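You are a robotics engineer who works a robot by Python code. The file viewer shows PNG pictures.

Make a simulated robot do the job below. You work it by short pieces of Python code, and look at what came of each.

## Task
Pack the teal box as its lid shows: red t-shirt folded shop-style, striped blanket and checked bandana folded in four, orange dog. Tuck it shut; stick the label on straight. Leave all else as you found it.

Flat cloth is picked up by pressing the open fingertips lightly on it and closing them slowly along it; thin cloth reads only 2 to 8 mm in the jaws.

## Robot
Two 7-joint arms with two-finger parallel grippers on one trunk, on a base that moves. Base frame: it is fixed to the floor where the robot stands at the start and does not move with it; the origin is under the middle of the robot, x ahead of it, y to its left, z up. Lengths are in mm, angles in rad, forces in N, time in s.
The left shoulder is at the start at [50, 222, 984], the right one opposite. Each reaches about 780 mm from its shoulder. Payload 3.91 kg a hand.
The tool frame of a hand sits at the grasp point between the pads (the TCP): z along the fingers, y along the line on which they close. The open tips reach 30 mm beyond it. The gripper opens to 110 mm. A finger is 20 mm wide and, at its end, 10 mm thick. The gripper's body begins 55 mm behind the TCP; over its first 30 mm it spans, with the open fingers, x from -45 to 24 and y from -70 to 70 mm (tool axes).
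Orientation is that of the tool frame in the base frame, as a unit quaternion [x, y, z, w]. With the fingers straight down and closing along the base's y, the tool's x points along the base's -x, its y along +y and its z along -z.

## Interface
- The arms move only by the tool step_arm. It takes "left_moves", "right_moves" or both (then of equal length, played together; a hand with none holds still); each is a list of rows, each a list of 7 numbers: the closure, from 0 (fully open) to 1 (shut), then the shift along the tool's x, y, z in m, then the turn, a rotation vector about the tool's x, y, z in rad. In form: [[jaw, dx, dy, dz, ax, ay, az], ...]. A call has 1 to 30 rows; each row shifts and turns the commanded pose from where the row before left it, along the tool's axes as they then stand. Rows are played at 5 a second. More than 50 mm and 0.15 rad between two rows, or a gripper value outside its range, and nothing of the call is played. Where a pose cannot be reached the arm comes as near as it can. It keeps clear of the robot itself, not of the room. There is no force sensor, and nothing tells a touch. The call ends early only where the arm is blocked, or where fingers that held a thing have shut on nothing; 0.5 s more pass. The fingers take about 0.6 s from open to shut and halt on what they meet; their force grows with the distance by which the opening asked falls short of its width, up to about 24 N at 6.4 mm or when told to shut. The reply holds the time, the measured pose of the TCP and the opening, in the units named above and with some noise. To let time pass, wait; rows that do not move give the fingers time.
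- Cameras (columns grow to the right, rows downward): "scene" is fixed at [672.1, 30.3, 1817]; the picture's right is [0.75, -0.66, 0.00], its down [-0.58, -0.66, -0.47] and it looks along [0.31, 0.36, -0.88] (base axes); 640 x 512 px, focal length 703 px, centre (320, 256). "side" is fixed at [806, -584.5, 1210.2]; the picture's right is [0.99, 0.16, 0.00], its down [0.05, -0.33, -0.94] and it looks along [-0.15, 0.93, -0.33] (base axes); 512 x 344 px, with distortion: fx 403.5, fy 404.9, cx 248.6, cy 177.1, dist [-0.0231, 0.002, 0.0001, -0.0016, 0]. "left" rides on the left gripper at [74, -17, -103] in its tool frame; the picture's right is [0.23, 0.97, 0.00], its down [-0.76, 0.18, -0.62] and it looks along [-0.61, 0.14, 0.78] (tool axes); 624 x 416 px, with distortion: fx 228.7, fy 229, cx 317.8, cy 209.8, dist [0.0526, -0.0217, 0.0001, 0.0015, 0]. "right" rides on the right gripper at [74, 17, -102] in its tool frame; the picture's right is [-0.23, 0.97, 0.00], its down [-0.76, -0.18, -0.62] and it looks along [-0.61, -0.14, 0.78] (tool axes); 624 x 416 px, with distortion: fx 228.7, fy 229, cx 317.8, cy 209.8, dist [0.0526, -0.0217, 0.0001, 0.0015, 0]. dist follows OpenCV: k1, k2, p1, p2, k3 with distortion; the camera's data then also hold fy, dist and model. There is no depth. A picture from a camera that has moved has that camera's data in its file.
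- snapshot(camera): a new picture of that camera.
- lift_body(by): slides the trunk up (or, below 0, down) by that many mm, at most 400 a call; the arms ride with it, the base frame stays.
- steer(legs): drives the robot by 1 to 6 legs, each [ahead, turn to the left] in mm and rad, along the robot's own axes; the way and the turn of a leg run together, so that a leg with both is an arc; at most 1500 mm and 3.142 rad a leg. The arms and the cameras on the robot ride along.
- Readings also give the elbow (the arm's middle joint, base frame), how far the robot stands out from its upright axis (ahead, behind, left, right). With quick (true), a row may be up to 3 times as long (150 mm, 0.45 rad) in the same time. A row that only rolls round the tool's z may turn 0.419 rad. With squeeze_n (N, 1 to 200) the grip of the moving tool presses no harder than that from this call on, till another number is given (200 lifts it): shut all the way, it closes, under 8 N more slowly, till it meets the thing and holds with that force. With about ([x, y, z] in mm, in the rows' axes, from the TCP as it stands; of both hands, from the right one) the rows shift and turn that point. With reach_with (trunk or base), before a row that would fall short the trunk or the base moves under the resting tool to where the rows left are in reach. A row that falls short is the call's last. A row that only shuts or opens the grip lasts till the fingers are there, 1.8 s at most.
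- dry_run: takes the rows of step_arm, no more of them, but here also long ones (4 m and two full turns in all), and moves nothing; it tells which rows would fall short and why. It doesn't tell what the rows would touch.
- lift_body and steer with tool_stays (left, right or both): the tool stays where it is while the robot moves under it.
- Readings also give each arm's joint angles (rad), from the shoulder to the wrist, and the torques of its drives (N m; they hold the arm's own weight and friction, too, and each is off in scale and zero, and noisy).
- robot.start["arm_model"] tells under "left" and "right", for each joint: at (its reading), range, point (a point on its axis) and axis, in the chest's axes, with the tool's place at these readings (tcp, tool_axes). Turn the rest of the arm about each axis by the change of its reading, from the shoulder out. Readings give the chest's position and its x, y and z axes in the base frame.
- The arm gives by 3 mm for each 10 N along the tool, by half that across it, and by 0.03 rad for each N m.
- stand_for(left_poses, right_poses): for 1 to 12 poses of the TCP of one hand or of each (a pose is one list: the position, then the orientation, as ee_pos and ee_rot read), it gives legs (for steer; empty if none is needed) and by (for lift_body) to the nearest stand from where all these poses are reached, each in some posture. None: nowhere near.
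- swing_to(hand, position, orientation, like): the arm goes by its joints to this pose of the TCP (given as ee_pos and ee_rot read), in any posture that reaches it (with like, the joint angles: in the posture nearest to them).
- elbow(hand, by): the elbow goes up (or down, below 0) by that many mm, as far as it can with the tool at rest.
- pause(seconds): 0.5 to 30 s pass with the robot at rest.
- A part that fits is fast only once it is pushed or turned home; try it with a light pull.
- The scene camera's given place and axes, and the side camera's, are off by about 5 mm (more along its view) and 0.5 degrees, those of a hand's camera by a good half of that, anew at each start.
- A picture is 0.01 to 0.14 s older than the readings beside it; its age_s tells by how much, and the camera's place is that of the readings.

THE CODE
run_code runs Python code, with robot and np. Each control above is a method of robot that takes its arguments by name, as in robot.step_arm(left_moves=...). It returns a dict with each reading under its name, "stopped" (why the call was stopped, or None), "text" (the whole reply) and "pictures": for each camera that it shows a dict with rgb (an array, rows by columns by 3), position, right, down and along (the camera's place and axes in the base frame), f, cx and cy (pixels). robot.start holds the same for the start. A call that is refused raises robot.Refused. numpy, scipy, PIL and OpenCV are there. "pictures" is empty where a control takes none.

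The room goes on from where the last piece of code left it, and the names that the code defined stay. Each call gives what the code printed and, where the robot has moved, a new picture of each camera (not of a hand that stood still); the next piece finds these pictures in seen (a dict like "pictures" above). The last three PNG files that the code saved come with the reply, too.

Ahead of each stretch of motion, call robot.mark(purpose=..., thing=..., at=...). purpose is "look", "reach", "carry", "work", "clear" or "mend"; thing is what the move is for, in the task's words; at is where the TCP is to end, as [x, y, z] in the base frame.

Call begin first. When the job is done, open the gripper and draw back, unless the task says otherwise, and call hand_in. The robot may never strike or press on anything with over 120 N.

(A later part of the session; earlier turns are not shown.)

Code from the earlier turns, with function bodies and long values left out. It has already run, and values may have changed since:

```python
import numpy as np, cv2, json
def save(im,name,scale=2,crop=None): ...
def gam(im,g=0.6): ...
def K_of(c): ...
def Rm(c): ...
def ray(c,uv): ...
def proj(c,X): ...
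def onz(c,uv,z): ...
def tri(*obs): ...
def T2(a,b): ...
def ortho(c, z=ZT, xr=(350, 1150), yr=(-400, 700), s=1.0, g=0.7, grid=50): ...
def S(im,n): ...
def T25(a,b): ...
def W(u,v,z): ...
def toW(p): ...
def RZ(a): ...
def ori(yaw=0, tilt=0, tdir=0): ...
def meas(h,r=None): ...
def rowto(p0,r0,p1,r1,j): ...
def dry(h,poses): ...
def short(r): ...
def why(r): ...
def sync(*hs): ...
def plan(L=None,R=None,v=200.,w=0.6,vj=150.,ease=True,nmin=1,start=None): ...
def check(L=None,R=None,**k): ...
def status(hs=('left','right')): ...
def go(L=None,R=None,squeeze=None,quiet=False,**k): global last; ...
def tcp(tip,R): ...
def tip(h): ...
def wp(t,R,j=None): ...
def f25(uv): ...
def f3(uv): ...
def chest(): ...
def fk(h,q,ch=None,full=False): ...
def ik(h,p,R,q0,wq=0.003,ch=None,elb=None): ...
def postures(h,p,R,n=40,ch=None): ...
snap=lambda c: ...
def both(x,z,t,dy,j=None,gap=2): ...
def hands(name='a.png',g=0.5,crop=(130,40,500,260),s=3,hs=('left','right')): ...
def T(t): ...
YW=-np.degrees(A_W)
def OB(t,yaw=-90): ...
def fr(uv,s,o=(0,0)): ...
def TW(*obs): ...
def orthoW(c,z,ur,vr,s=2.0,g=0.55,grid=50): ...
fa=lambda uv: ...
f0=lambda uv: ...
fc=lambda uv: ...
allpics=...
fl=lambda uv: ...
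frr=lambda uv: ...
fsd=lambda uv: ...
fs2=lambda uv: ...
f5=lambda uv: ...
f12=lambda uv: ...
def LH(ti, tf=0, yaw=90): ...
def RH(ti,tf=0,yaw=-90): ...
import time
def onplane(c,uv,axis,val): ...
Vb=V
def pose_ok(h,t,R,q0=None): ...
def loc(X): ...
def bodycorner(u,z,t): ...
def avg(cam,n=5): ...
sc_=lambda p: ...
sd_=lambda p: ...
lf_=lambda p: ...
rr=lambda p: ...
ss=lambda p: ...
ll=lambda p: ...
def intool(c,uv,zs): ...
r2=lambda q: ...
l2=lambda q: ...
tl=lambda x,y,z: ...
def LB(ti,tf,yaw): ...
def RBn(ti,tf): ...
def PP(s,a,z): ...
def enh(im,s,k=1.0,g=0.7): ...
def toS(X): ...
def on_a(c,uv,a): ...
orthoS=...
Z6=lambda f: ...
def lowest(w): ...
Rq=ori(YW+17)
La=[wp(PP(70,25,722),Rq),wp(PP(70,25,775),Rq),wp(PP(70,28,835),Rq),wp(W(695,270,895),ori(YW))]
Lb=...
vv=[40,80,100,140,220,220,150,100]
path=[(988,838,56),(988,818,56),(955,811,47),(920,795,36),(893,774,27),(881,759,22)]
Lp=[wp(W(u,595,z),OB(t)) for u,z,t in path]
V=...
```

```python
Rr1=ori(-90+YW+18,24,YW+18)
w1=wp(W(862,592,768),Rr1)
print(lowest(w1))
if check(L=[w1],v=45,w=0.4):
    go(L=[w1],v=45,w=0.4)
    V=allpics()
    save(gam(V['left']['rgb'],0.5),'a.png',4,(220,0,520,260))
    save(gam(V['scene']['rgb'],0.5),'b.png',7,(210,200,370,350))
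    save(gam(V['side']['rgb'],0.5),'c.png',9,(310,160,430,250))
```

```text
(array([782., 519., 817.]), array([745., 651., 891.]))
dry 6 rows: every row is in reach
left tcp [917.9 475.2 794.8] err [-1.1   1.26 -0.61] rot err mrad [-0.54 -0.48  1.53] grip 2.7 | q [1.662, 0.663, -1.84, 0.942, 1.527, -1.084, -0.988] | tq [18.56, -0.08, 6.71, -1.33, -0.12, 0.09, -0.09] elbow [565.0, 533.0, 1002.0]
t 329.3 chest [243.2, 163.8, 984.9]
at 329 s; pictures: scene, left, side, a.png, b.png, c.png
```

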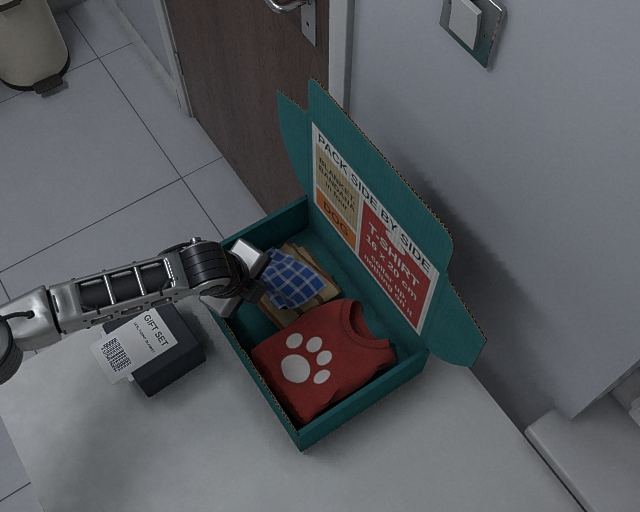

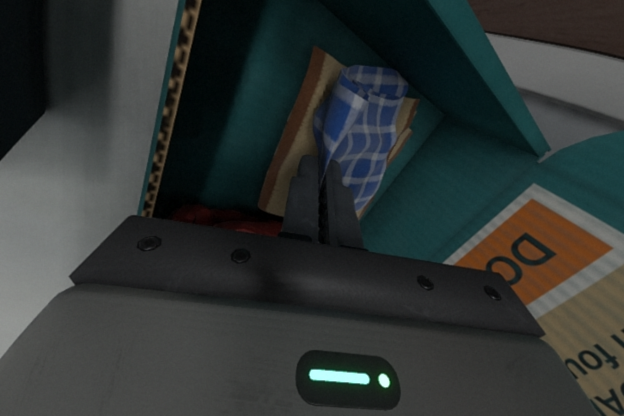

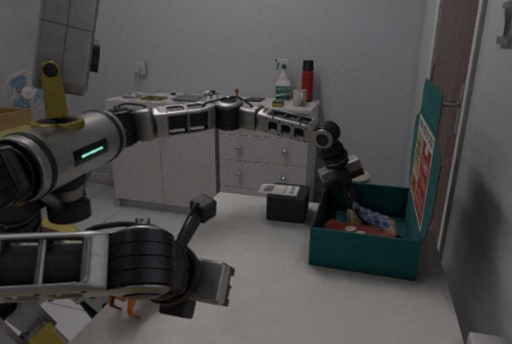

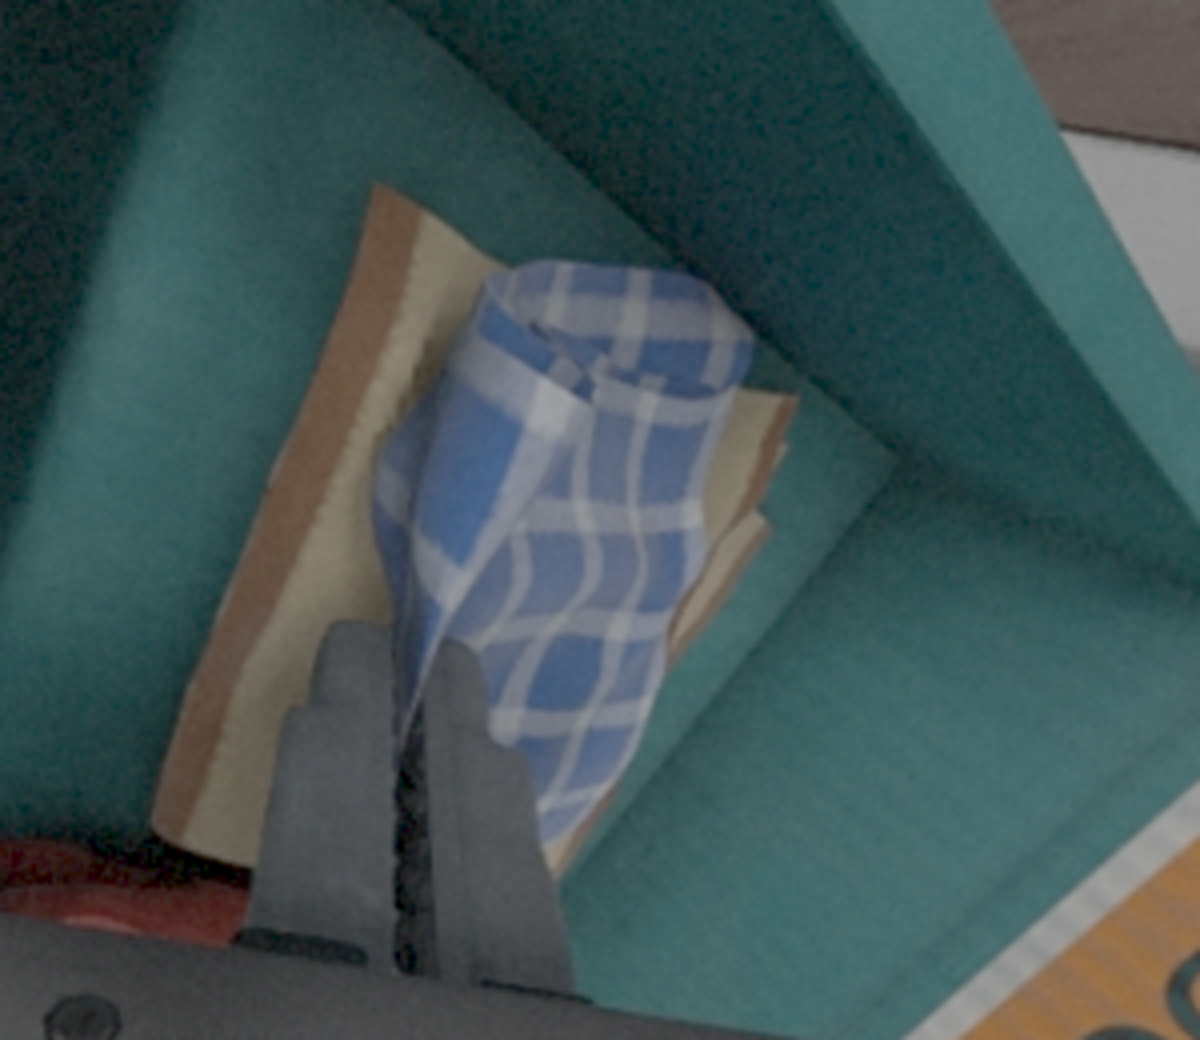

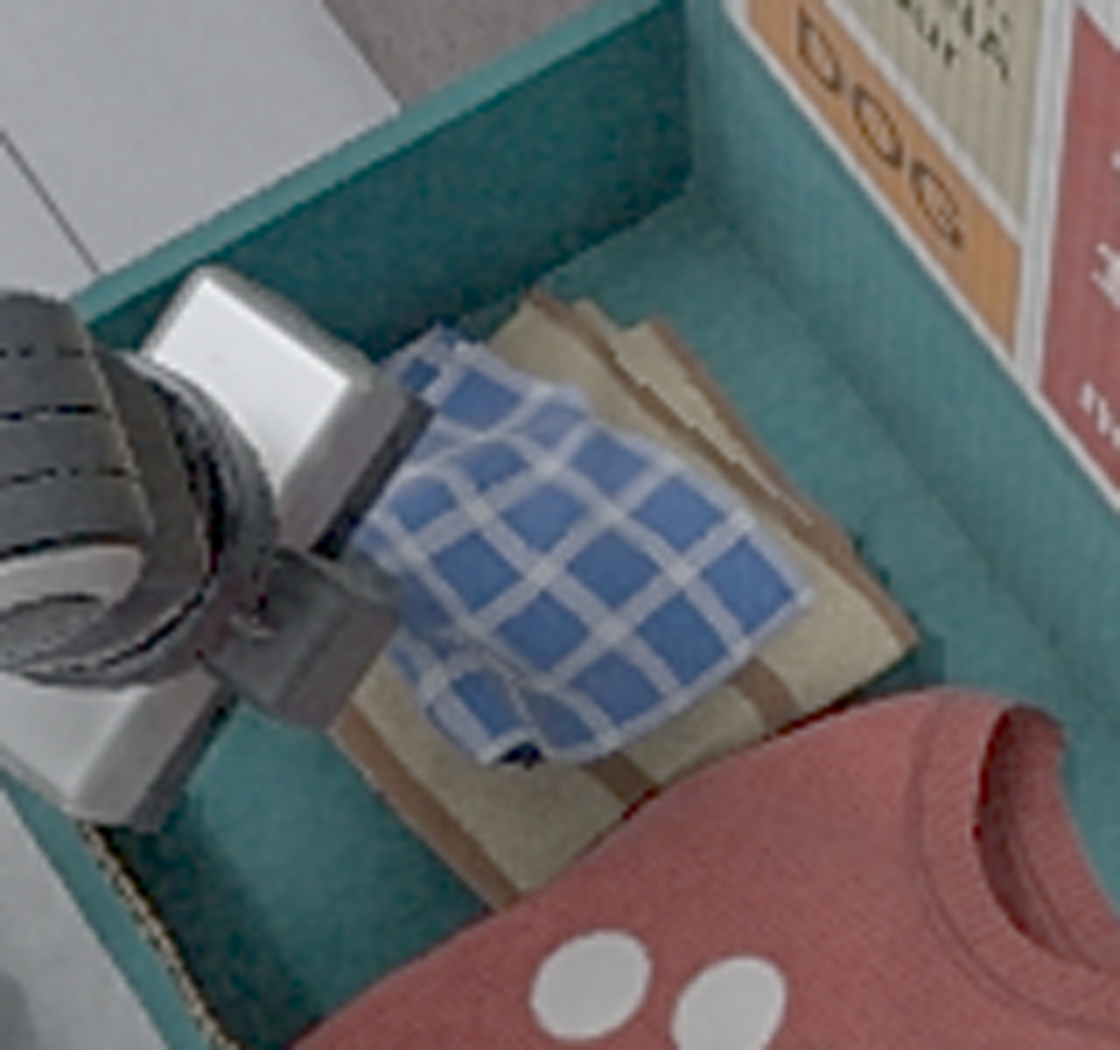

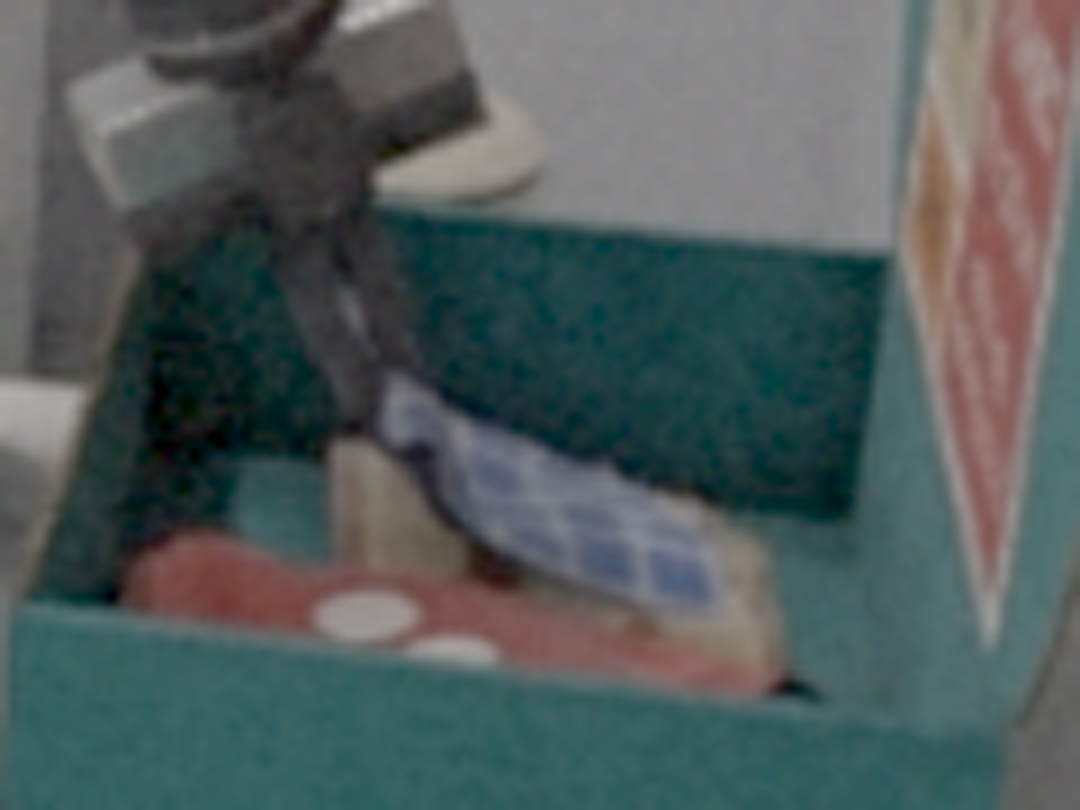

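```python
go(L=[wp(W(882,595,759),OB(22))],v=45,w=0.4,quiet=True)
path=[(882,595,759,22,16),(868,600,762,22,19),(850,606,772,22,24),(828,600,815,20,32),(805,585,865,16,40)]
print([bodycorner(p[0],p[2],p[3]) for p in path])
Lp=[wp(W(u,v_,z),OB(t),j) for u,v_,z,t,j in path]
robot.mark(purpose='clear',thing='checked bandana',at=[float(x) for x in Lp[-1][0]])
go(L=Lp,v=[50,45,50,90,140],vj=45)
V=allpics()
save(gam(V['left']['rgb'],0.5),'a.png',5,(270,0,500,220))
save(gam(V['scene']['rgb'],0.5),'b.png',7,(210,200,370,350))
save(gam(V['side']['rgb'],0.5),'c.png',9,(310,160,430,250))
```

```text
[(785, 812, 785), (771, 815, 771), (753, 825, 753), (733, 871, 733), (714, 927, 714)]
left tcp [864.8 478.8 894.2] err [-0.57  1.15  0.36] rot err mrad [ 1.66 -1.04  4.86] grip 41.0 | q [1.859, 0.785, -1.773, 1.079, 1.684, -1.398, -1.346] | tq [16.46, -1.73, 7.44, -1.02, -0.06, -0.06, -0.13] elbow [537.0, 564.0, 1045.0]
t 334.1 chest [243.2, 163.7, 984.6]
at 334 s; pictures: scene, left, side, a.png, b.png, c.png
```

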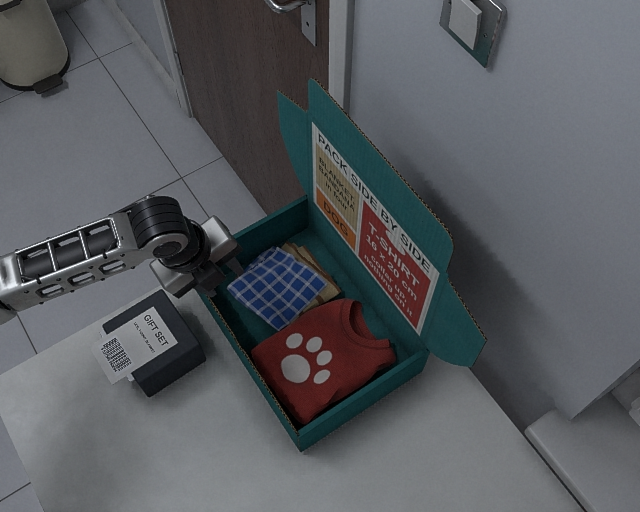

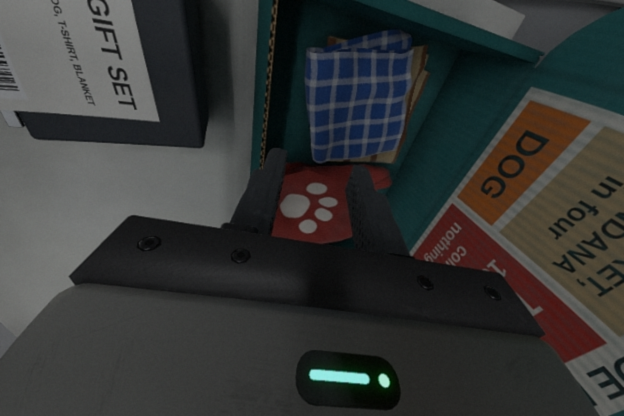

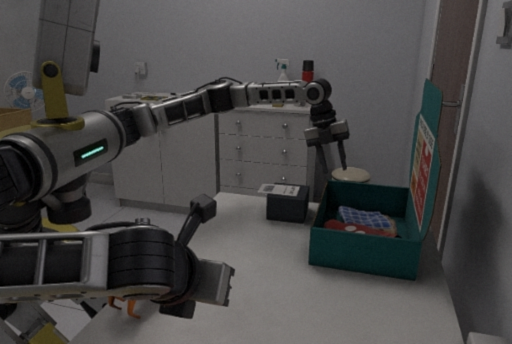

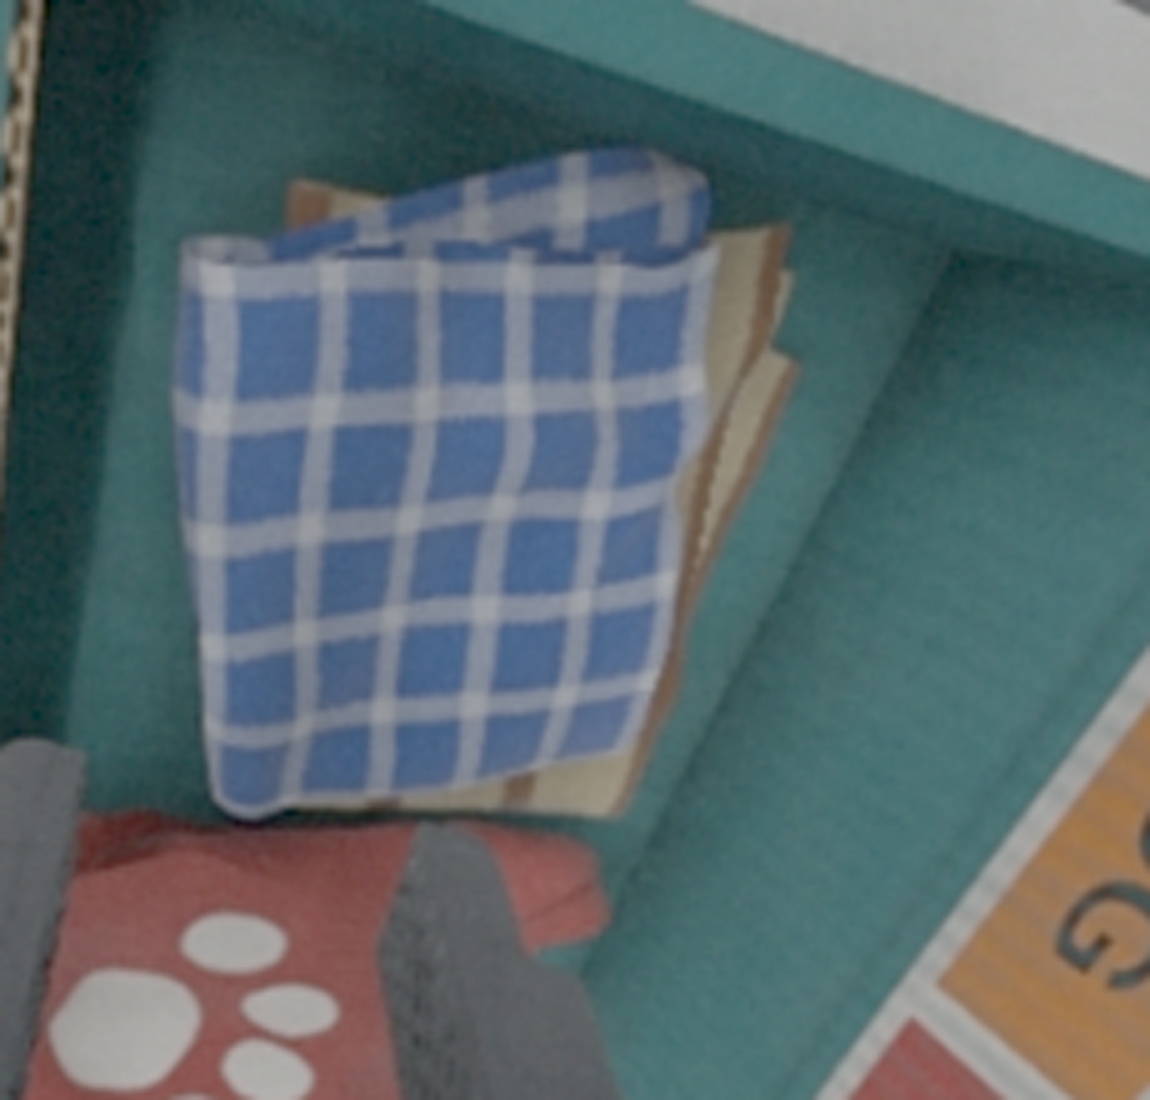

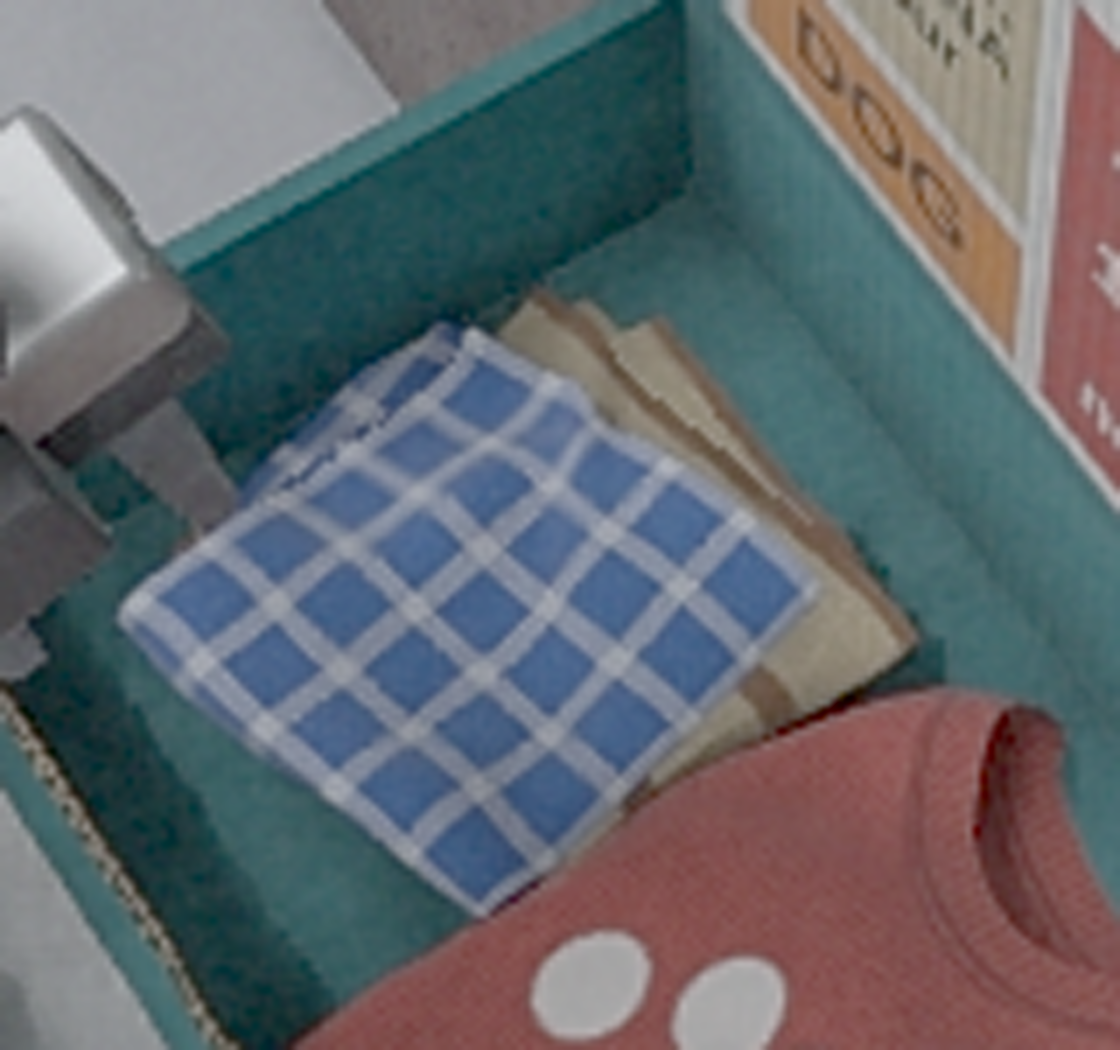

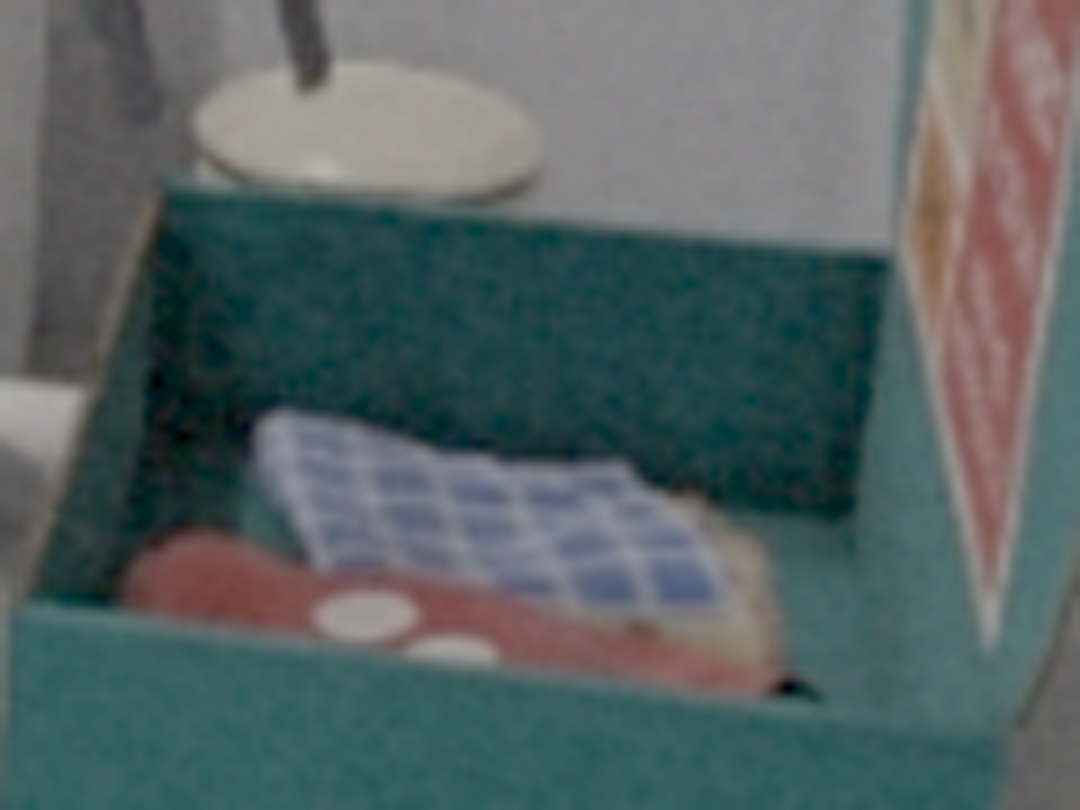

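```python
l5=lambda p:(V['left'],fr(p,5,(270,0))); s7=lambda p:(V['scene'],fr(p,7,(210,200))); d9=lambda p:(V['side'],fr(p,9,(310,160)))
print('near-left',TW(l5((183,242)),s7((120,610))))
print('g near-left',TW(l5((218,278)),s7((140,612))))
print('near-right',TW(l5((240,815)),s7((482,915))))
print('g near-right',TW(l5((228,738)),s7((415,850))))
print('far-left',TW(l5((718,248)),s7((470,328))))
print('far-right',TW(l5((622,752)),s7((818,592))))
print('lower half left',TW(l5((690,165)),s7((440,322))))
print('blanket far right',TW(l5((625,815)),s7((920,642))),'far left',TW(l5((793,225)),s7((537,288))),TW(l5((803,370)),s7((665,315))))
print('floor corner',TW(l5((950,255)),s7((690,195))))
S(orthoW(V['left'],735,(770,1020),(480,700),s=4,grid=25),'c.png')
save(gam(avg('left',6)['rgb'],0.45),'a.png',10,(330,15,440,95))
```

```text
near-left (array([820.45, 641.07, 731.8 ]), [1.9, 1.9])
g near-left (array([825.61, 637.  , 734.8 ]), [0.1, 0.1])
near-right (array([855.58, 524.93, 733.3 ]), [2.7, 2.7])
g near-right (array([848.84, 546.54, 734.8 ]), [0.6, 0.6])
far-left (array([936.55, 663.29, 725.4 ]), [0.9, 0.9])
far-right (array([968.04, 551.92, 729.4 ]), [0.4, 0.4])
lower half left (array([934.08, 676.18, 709.2 ]), [2.2, 2.2])
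blanket far right (array([983.64, 529.64, 723.4 ]), [1.3, 1.3]) far left (array([960.82, 670.57, 713.1 ]), [0.1, 0.1]) (array([983.98, 645.95, 710.9 ]), [0.7, 0.7])
floor corner (array([1010.38,  674.08,  708.8 ]), [0.1, 0.1])
at 334 s; pictures: c.png, a.png
```

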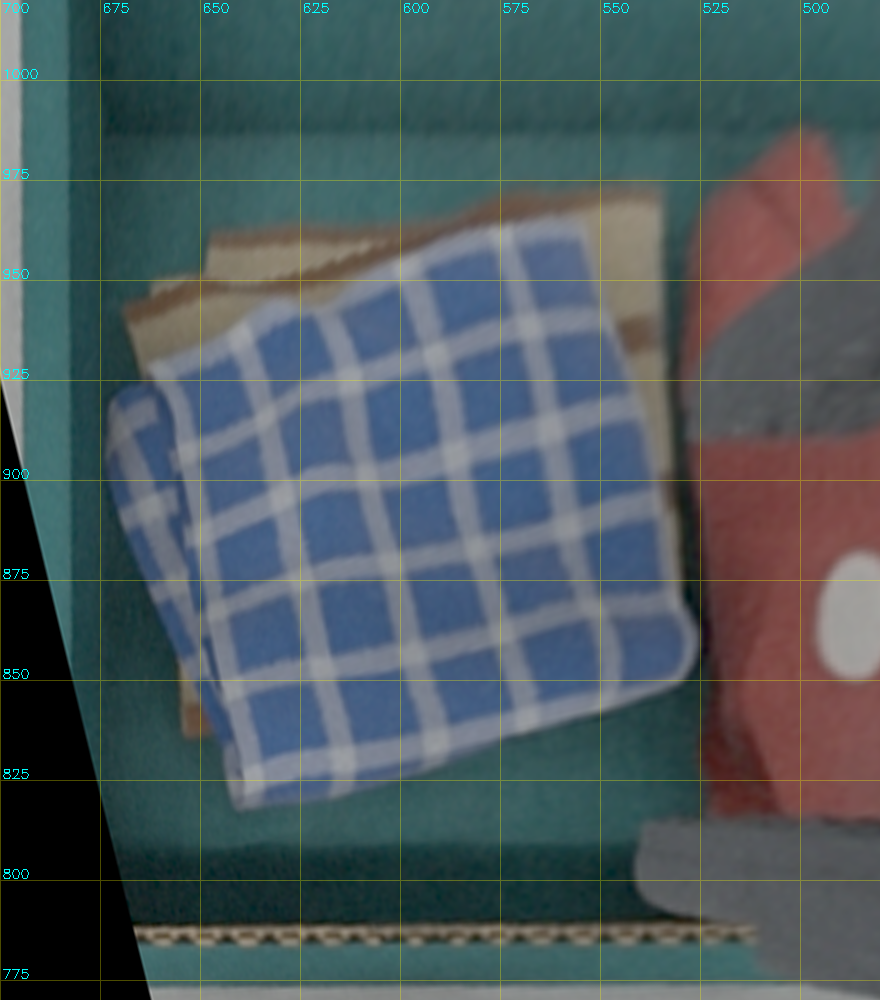

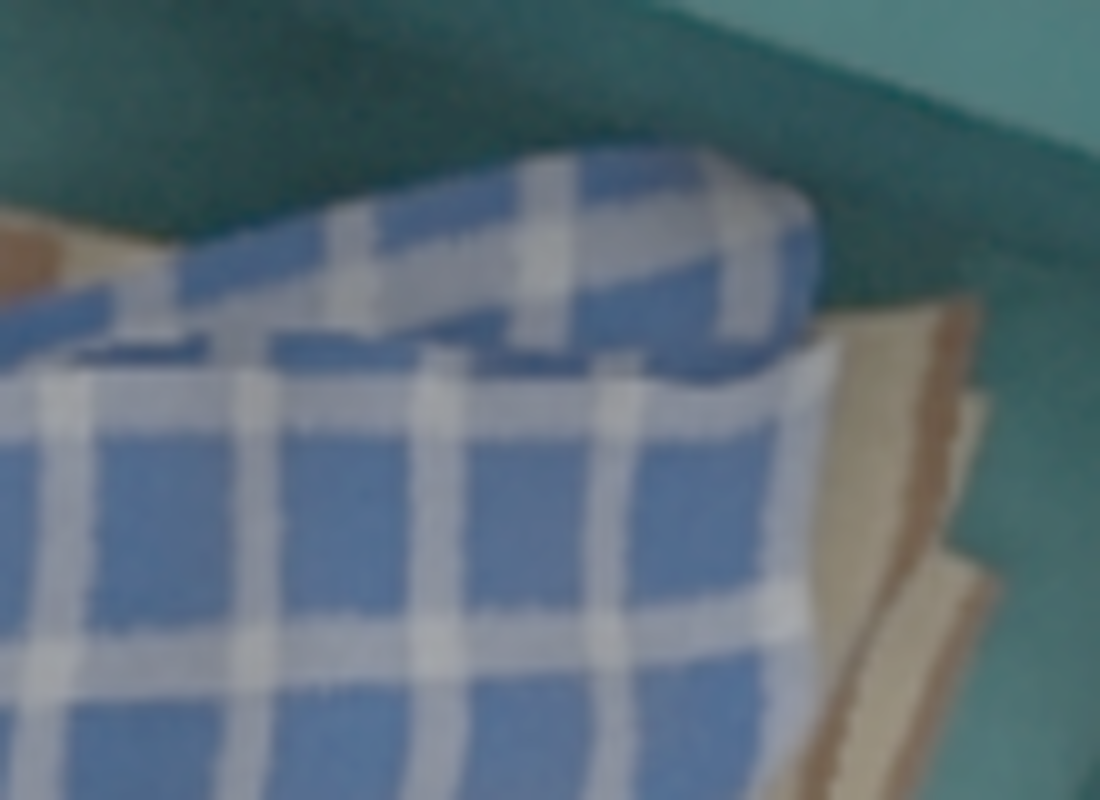

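```python
Rn=lambda t,yw=0: ori(yw+YW,t,YW)
Lp=[wp(W(800,594,835),Rn(8,-45),48),wp(W(803,596,775),Rn(3,-6),50),wp(W(805,596,728),Rn(3),50)]
L2=[wp(W(824,596,722),Rn(6),50),wp(W(843,596,719.5),Rn(10.5),50),wp(W(863,596,719.5),Rn(16),50)]
print([lowest(w) for w in Lp[1:]+L2])
if check(L=Lp+L2,v=[120,110,70,35,35,35],w=0.72):
    robot.mark(purpose='reach',thing='folded bandana and blanket, front edge',at=[float(x) for x in Lp[-1][0]])
    go(L=Lp,v=[120,110,70],w=0.72)
    a0=snap('scene')
    robot.mark(purpose='work',thing='folded bandana and blanket: nudge square to the back',at=[float(x) for x in L2[-1][0]])
    go(L=L2,v=35,w=0.4)
    V=allpics()
    save(gam(V['left']['rgb'],0.5),'a.png',3,(120,40,520,260))
    save(gam(V['scene']['rgb'],0.5),'b.png',7,(210,200,370,350))
    save(gam(V['side']['rgb'],0.5),'c.png',9,(310,160,430,250))
```

```text
[(array([767., 529., 858.]), array([700., 571., 920.])), (array([777., 526., 812.]), array([705., 561., 873.])), (array([791., 526., 804.]), array([717., 561., 862.])), (array([804., 526., 799.]), array([725., 561., 850.])), (array([817., 526., 795.]), array([733., 631., 838.]))]
dry 23 rows: every row is in reach
left tcp [872.5 488.1 757.2] err [-0.93  0.41 -0.76] rot err mrad [-0.63  0.31  0.9 ] grip 50.8 | q [1.595, 0.578, -1.847, 0.672, 1.789, -1.372, 0.016] | tq [18.37, 0.25, 4.96, -0.99, -0.05, -0.1, -0.05] elbow [577.0, 511.0, 985.0]
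t 337.6 chest [243.2, 163.7, 983.7]
left tcp [923.5 482.1 747.8] err [-0.8   1.01 -0.54] rot err mrad [ 0.1   1.69 -0.39] grip 49.7 | q [1.527, 0.504, -1.773, 0.518, 1.763, -1.152, -0.059] | tq [19.12, -0.05, 3.79, -0.92, -0.12, 0.1, -0.03] elbow [586.0, 490.0, 968.0]
t 339.7 chest [243.3, 163.7, 983.7]
at 340 s; pictures: scene, left, side, a.png, b.png, c.png
```

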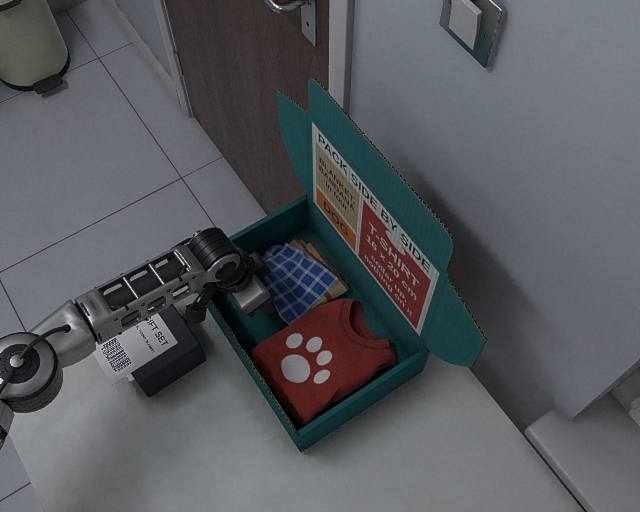

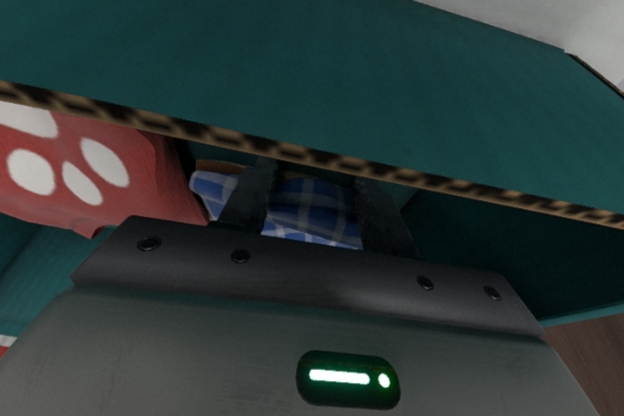

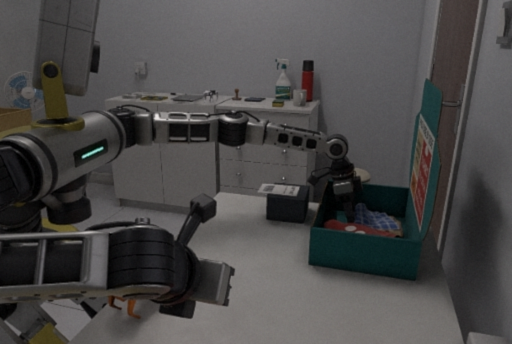

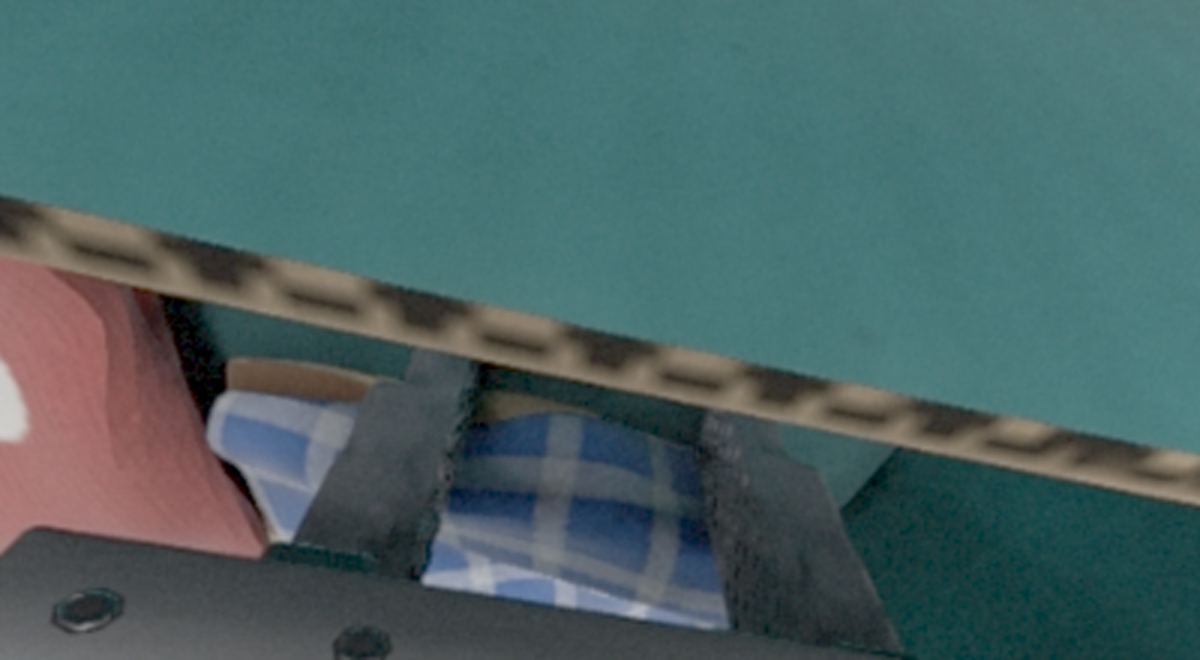

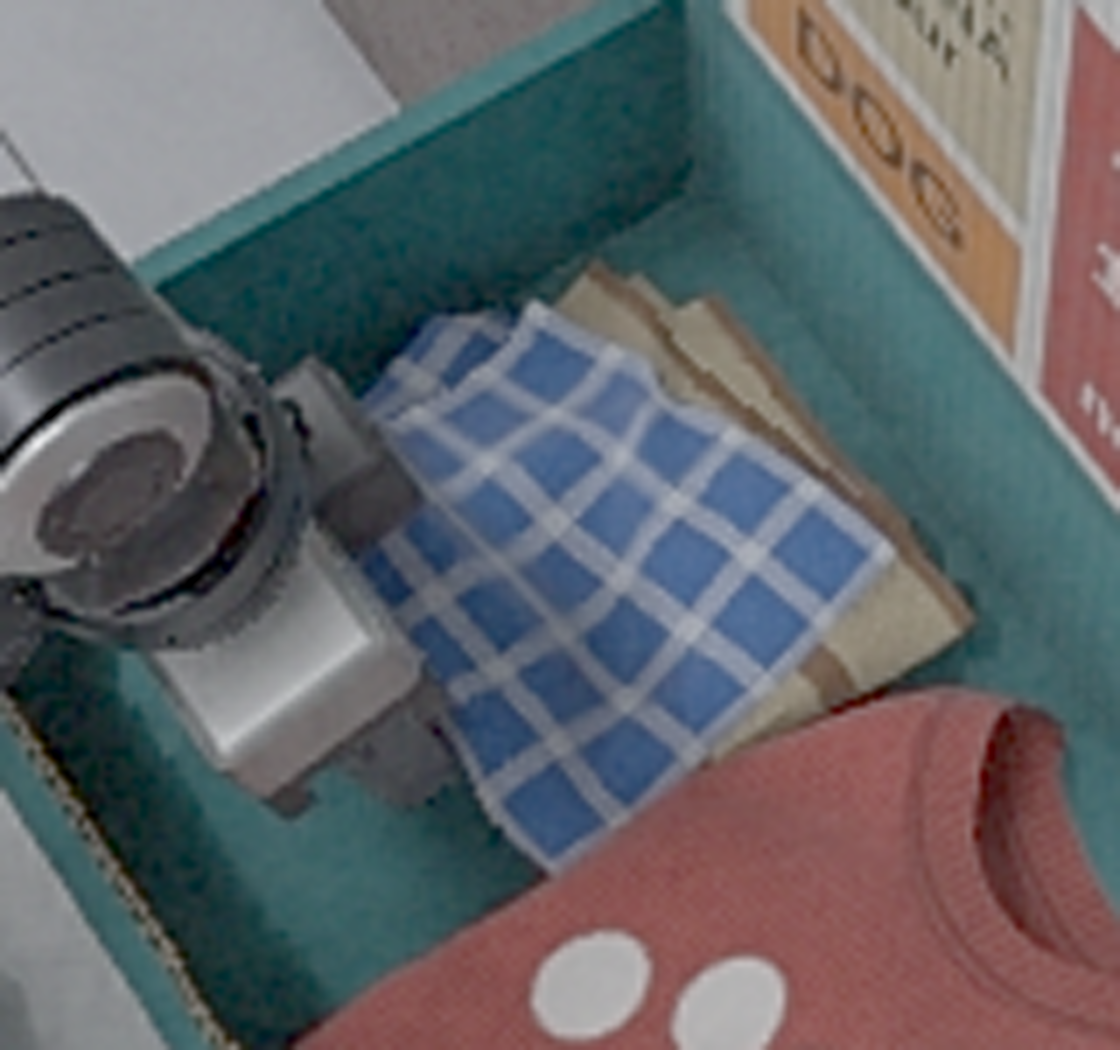

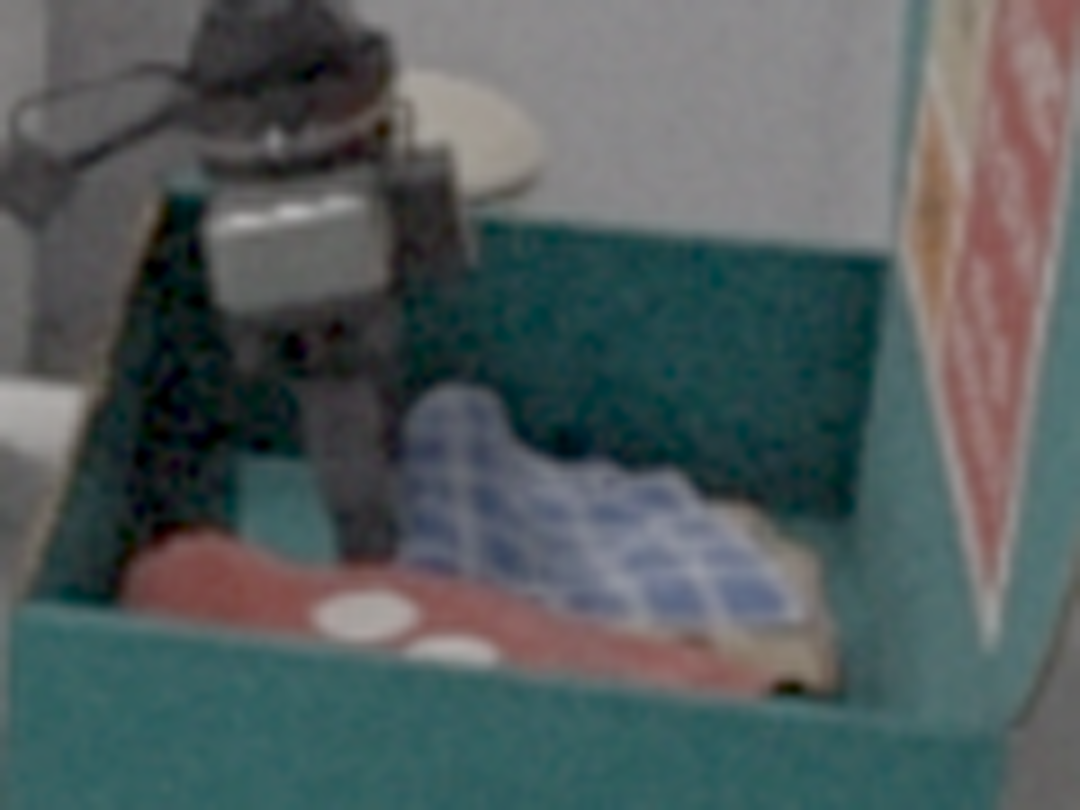

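```python
Vr=avg('right',5)
save(gam(Vr['rgb'],0.5),'a.png',9,(120,85,230,205))
save(gam(Vb['side']['rgb'],0.5),'b.png',12,(100,250,180,325))
for yw in (-103,77):
    for tl,td in [(0,0),(12,-90),(20,-90)]:
        R=ori(yw+YW,tl,td+YW)
        ps=postures('left',tcp(W(481,98,755),R),R,n=12)
        print(yw,tl,[(round(float(m),2),np.round(q,2),np.round(el)) for m,q,el in ps[:1]])
```

```text
-103 0 [(0.27, array([ 1.53, -0.13, -1.57,  1.82,  1.53, -1.59,  0.09]), array([596., 304., 972.]))]
-103 12 [(0.28, array([ 1.17, -0.02, -1.34,  1.98,  1.23, -1.73,  0.02]), array([582., 339., 873.]))]
-103 20 [(0.29, array([ 1.02,  0.05, -1.24,  2.07,  1.11, -1.72, -0.05]), array([565., 360., 833.]))]
77 0 [(0.26, array([ 1.4 , -0.14, -1.48,  1.82, -1.71,  1.72,  0.08]), array([592., 302., 935.]))]
77 12 [(0.42, array([ 1.49,  0.02, -1.56,  1.98, -1.71,  1.42,  0.1 ]), array([604., 348., 959.]))]
77 20 [(0.44, array([ 1.84,  0.07, -1.85,  2.07, -1.58,  0.89,  0.15]), array([ 596.,  364., 1059.]))]
at 340 s; pictures: a.png, b.png
```

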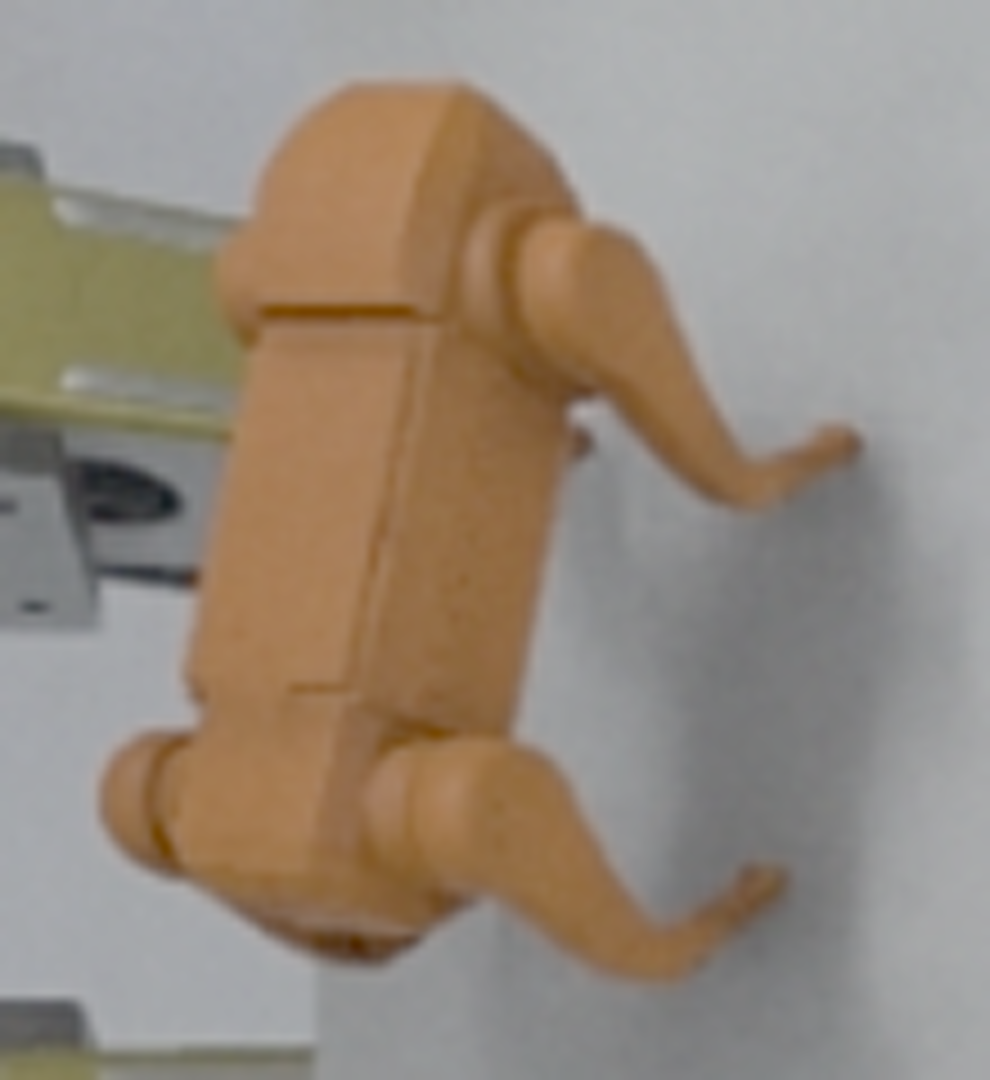

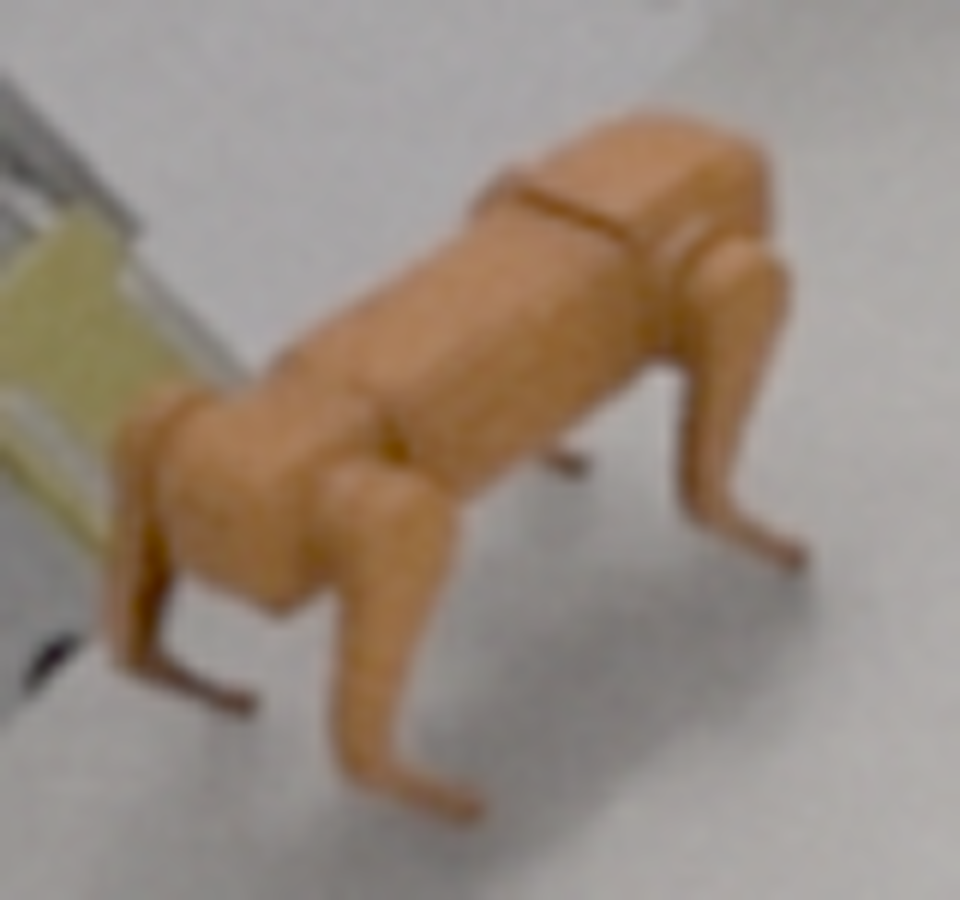

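```python
r9=lambda p:(Vr,fr(p,9,(120,85))); d12=lambda p:(Vb['side'],fr(p,12,(100,250)))
pts={}
for nm,a,b in [('seam L',(262,310),(512,188)),('seam R',(425,312),(625,232)),('rear seam R',(355,690),(380,398)),('rear seam L',(190,680),(275,365)),('foot FR',(850,440),(795,555)),('foot RR',(775,880),(470,810)),('foot FL',(580,442),(578,462)),('knee RR',(660,965),(360,770)),('knee FR',(750,495),(700,510)),('hip RR',(505,790),(425,510)),('hip FR',(605,260),(770,280)),('hip RL',(115,795),(135,430)),('belly rear',(515,735),(462,500)),('belly front',(570,405),(655,360)),('head top R',(462,88),(750,140)),('tail',(365,962),(282,610))]:
    X,e=TW(r9(a),d12(b)); pts[nm]=X; print(nm,X,e)
```

```text
seam L [469.6 131.4 779.7] [1.0, 1.0]
seam R [493.56 126.24 778.6 ] [0.8, 0.8]
rear seam R [482.24  72.04 779.2 ] [0.3, 0.3]
rear seam L [457.97  78.77 777.6 ] [1.9, 1.9]
foot FR [509.94 143.79 706.9 ] [0.3, 0.3]
foot RR [495.    64.62 711.1 ] [0.6, 0.6]
foot FL [464.17 150.66 712.3 ] [1.1, 1.1]
knee RR [490.19  44.93 732.4 ] [0.7, 0.7]
knee FR [506.12 121.92 729.8 ] [0.0, 0.0]
hip RR [498.51  57.   772.6 ] [0.5, 0.5]
hip FR [511.6  138.77 765.5 ] [1.4, 1.4]
hip RL [437.29  69.53 768.2 ] [2.5, 2.5]
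belly rear [497.76  66.69 768.3 ] [1.4, 1.4]
belly front [498.12 123.71 756.9 ] [1.2, 1.2]
head top R [494.78 165.83 772.9 ] [0.6, 0.6]
tail [484.02  34.96 771.8 ] [5.8, 5.8]
at 340 s; pictures: none, as the robot has not moved
```

```python
Rd=ori(-102+YW)
L1=[wp(W(835,596,728),Rn(9),50),wp(W(815,594,785),Rn(5),50),wp(W(790,575,860),Rn(4,-10),52)]
L2=[wp(W(660,390,900),ori(-45+YW),54),wp(W(520,170,870),ori(-90+YW),56),wp(W(478,106,815),Rd,56)]
vv=[60,110,160,250,230,140]
if check(L=L1+L2+[wp(W(476,102,752),Rd,56)],v=vv+[60],w=0.7):
    robot.mark(purpose='clear',thing='folded bandana and blanket',at=[float(x) for x in L1[-1][0]])
    go(L=L1,v=vv[:3],w=0.7,quiet=True)
    robot.mark(purpose='reach',thing='orange dog',at=[float(x) for x in tcp(W(476,102,752),Rd)])
    go(L=L2,v=vv[3:],w=0.7)
    V=allpics()
    save(gam(V['left']['rgb'],0.5),'a.png',3,(150,20,500,260))
    save(gam(V['scene']['rgb'],0.5),'b.png',7,(210,200,370,350))
    S(orthoW(V['scene'],732,(770,1020),(480,700),s=4,grid=25),'c.png')
```

```text
dry 33 rows: every row is in reach
left tcp [488.1  42.9 846.3] err [ 0.44 -0.73  1.3 ] rot err mrad [0.   0.   1.87] grip 55.9 | q [1.908, -0.105, -1.628, 1.836, 1.874, -1.396, 0.063] | tq [10.74, 1.32, 7.69, -1.77, 0.06, -0.27, -0.1] elbow [582.0, 313.0, 1080.0]
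t 345.7 chest [243.3, 163.7, 983.9]
at 346 s; pictures: scene, left, side, a.png, b.png, c.png
```

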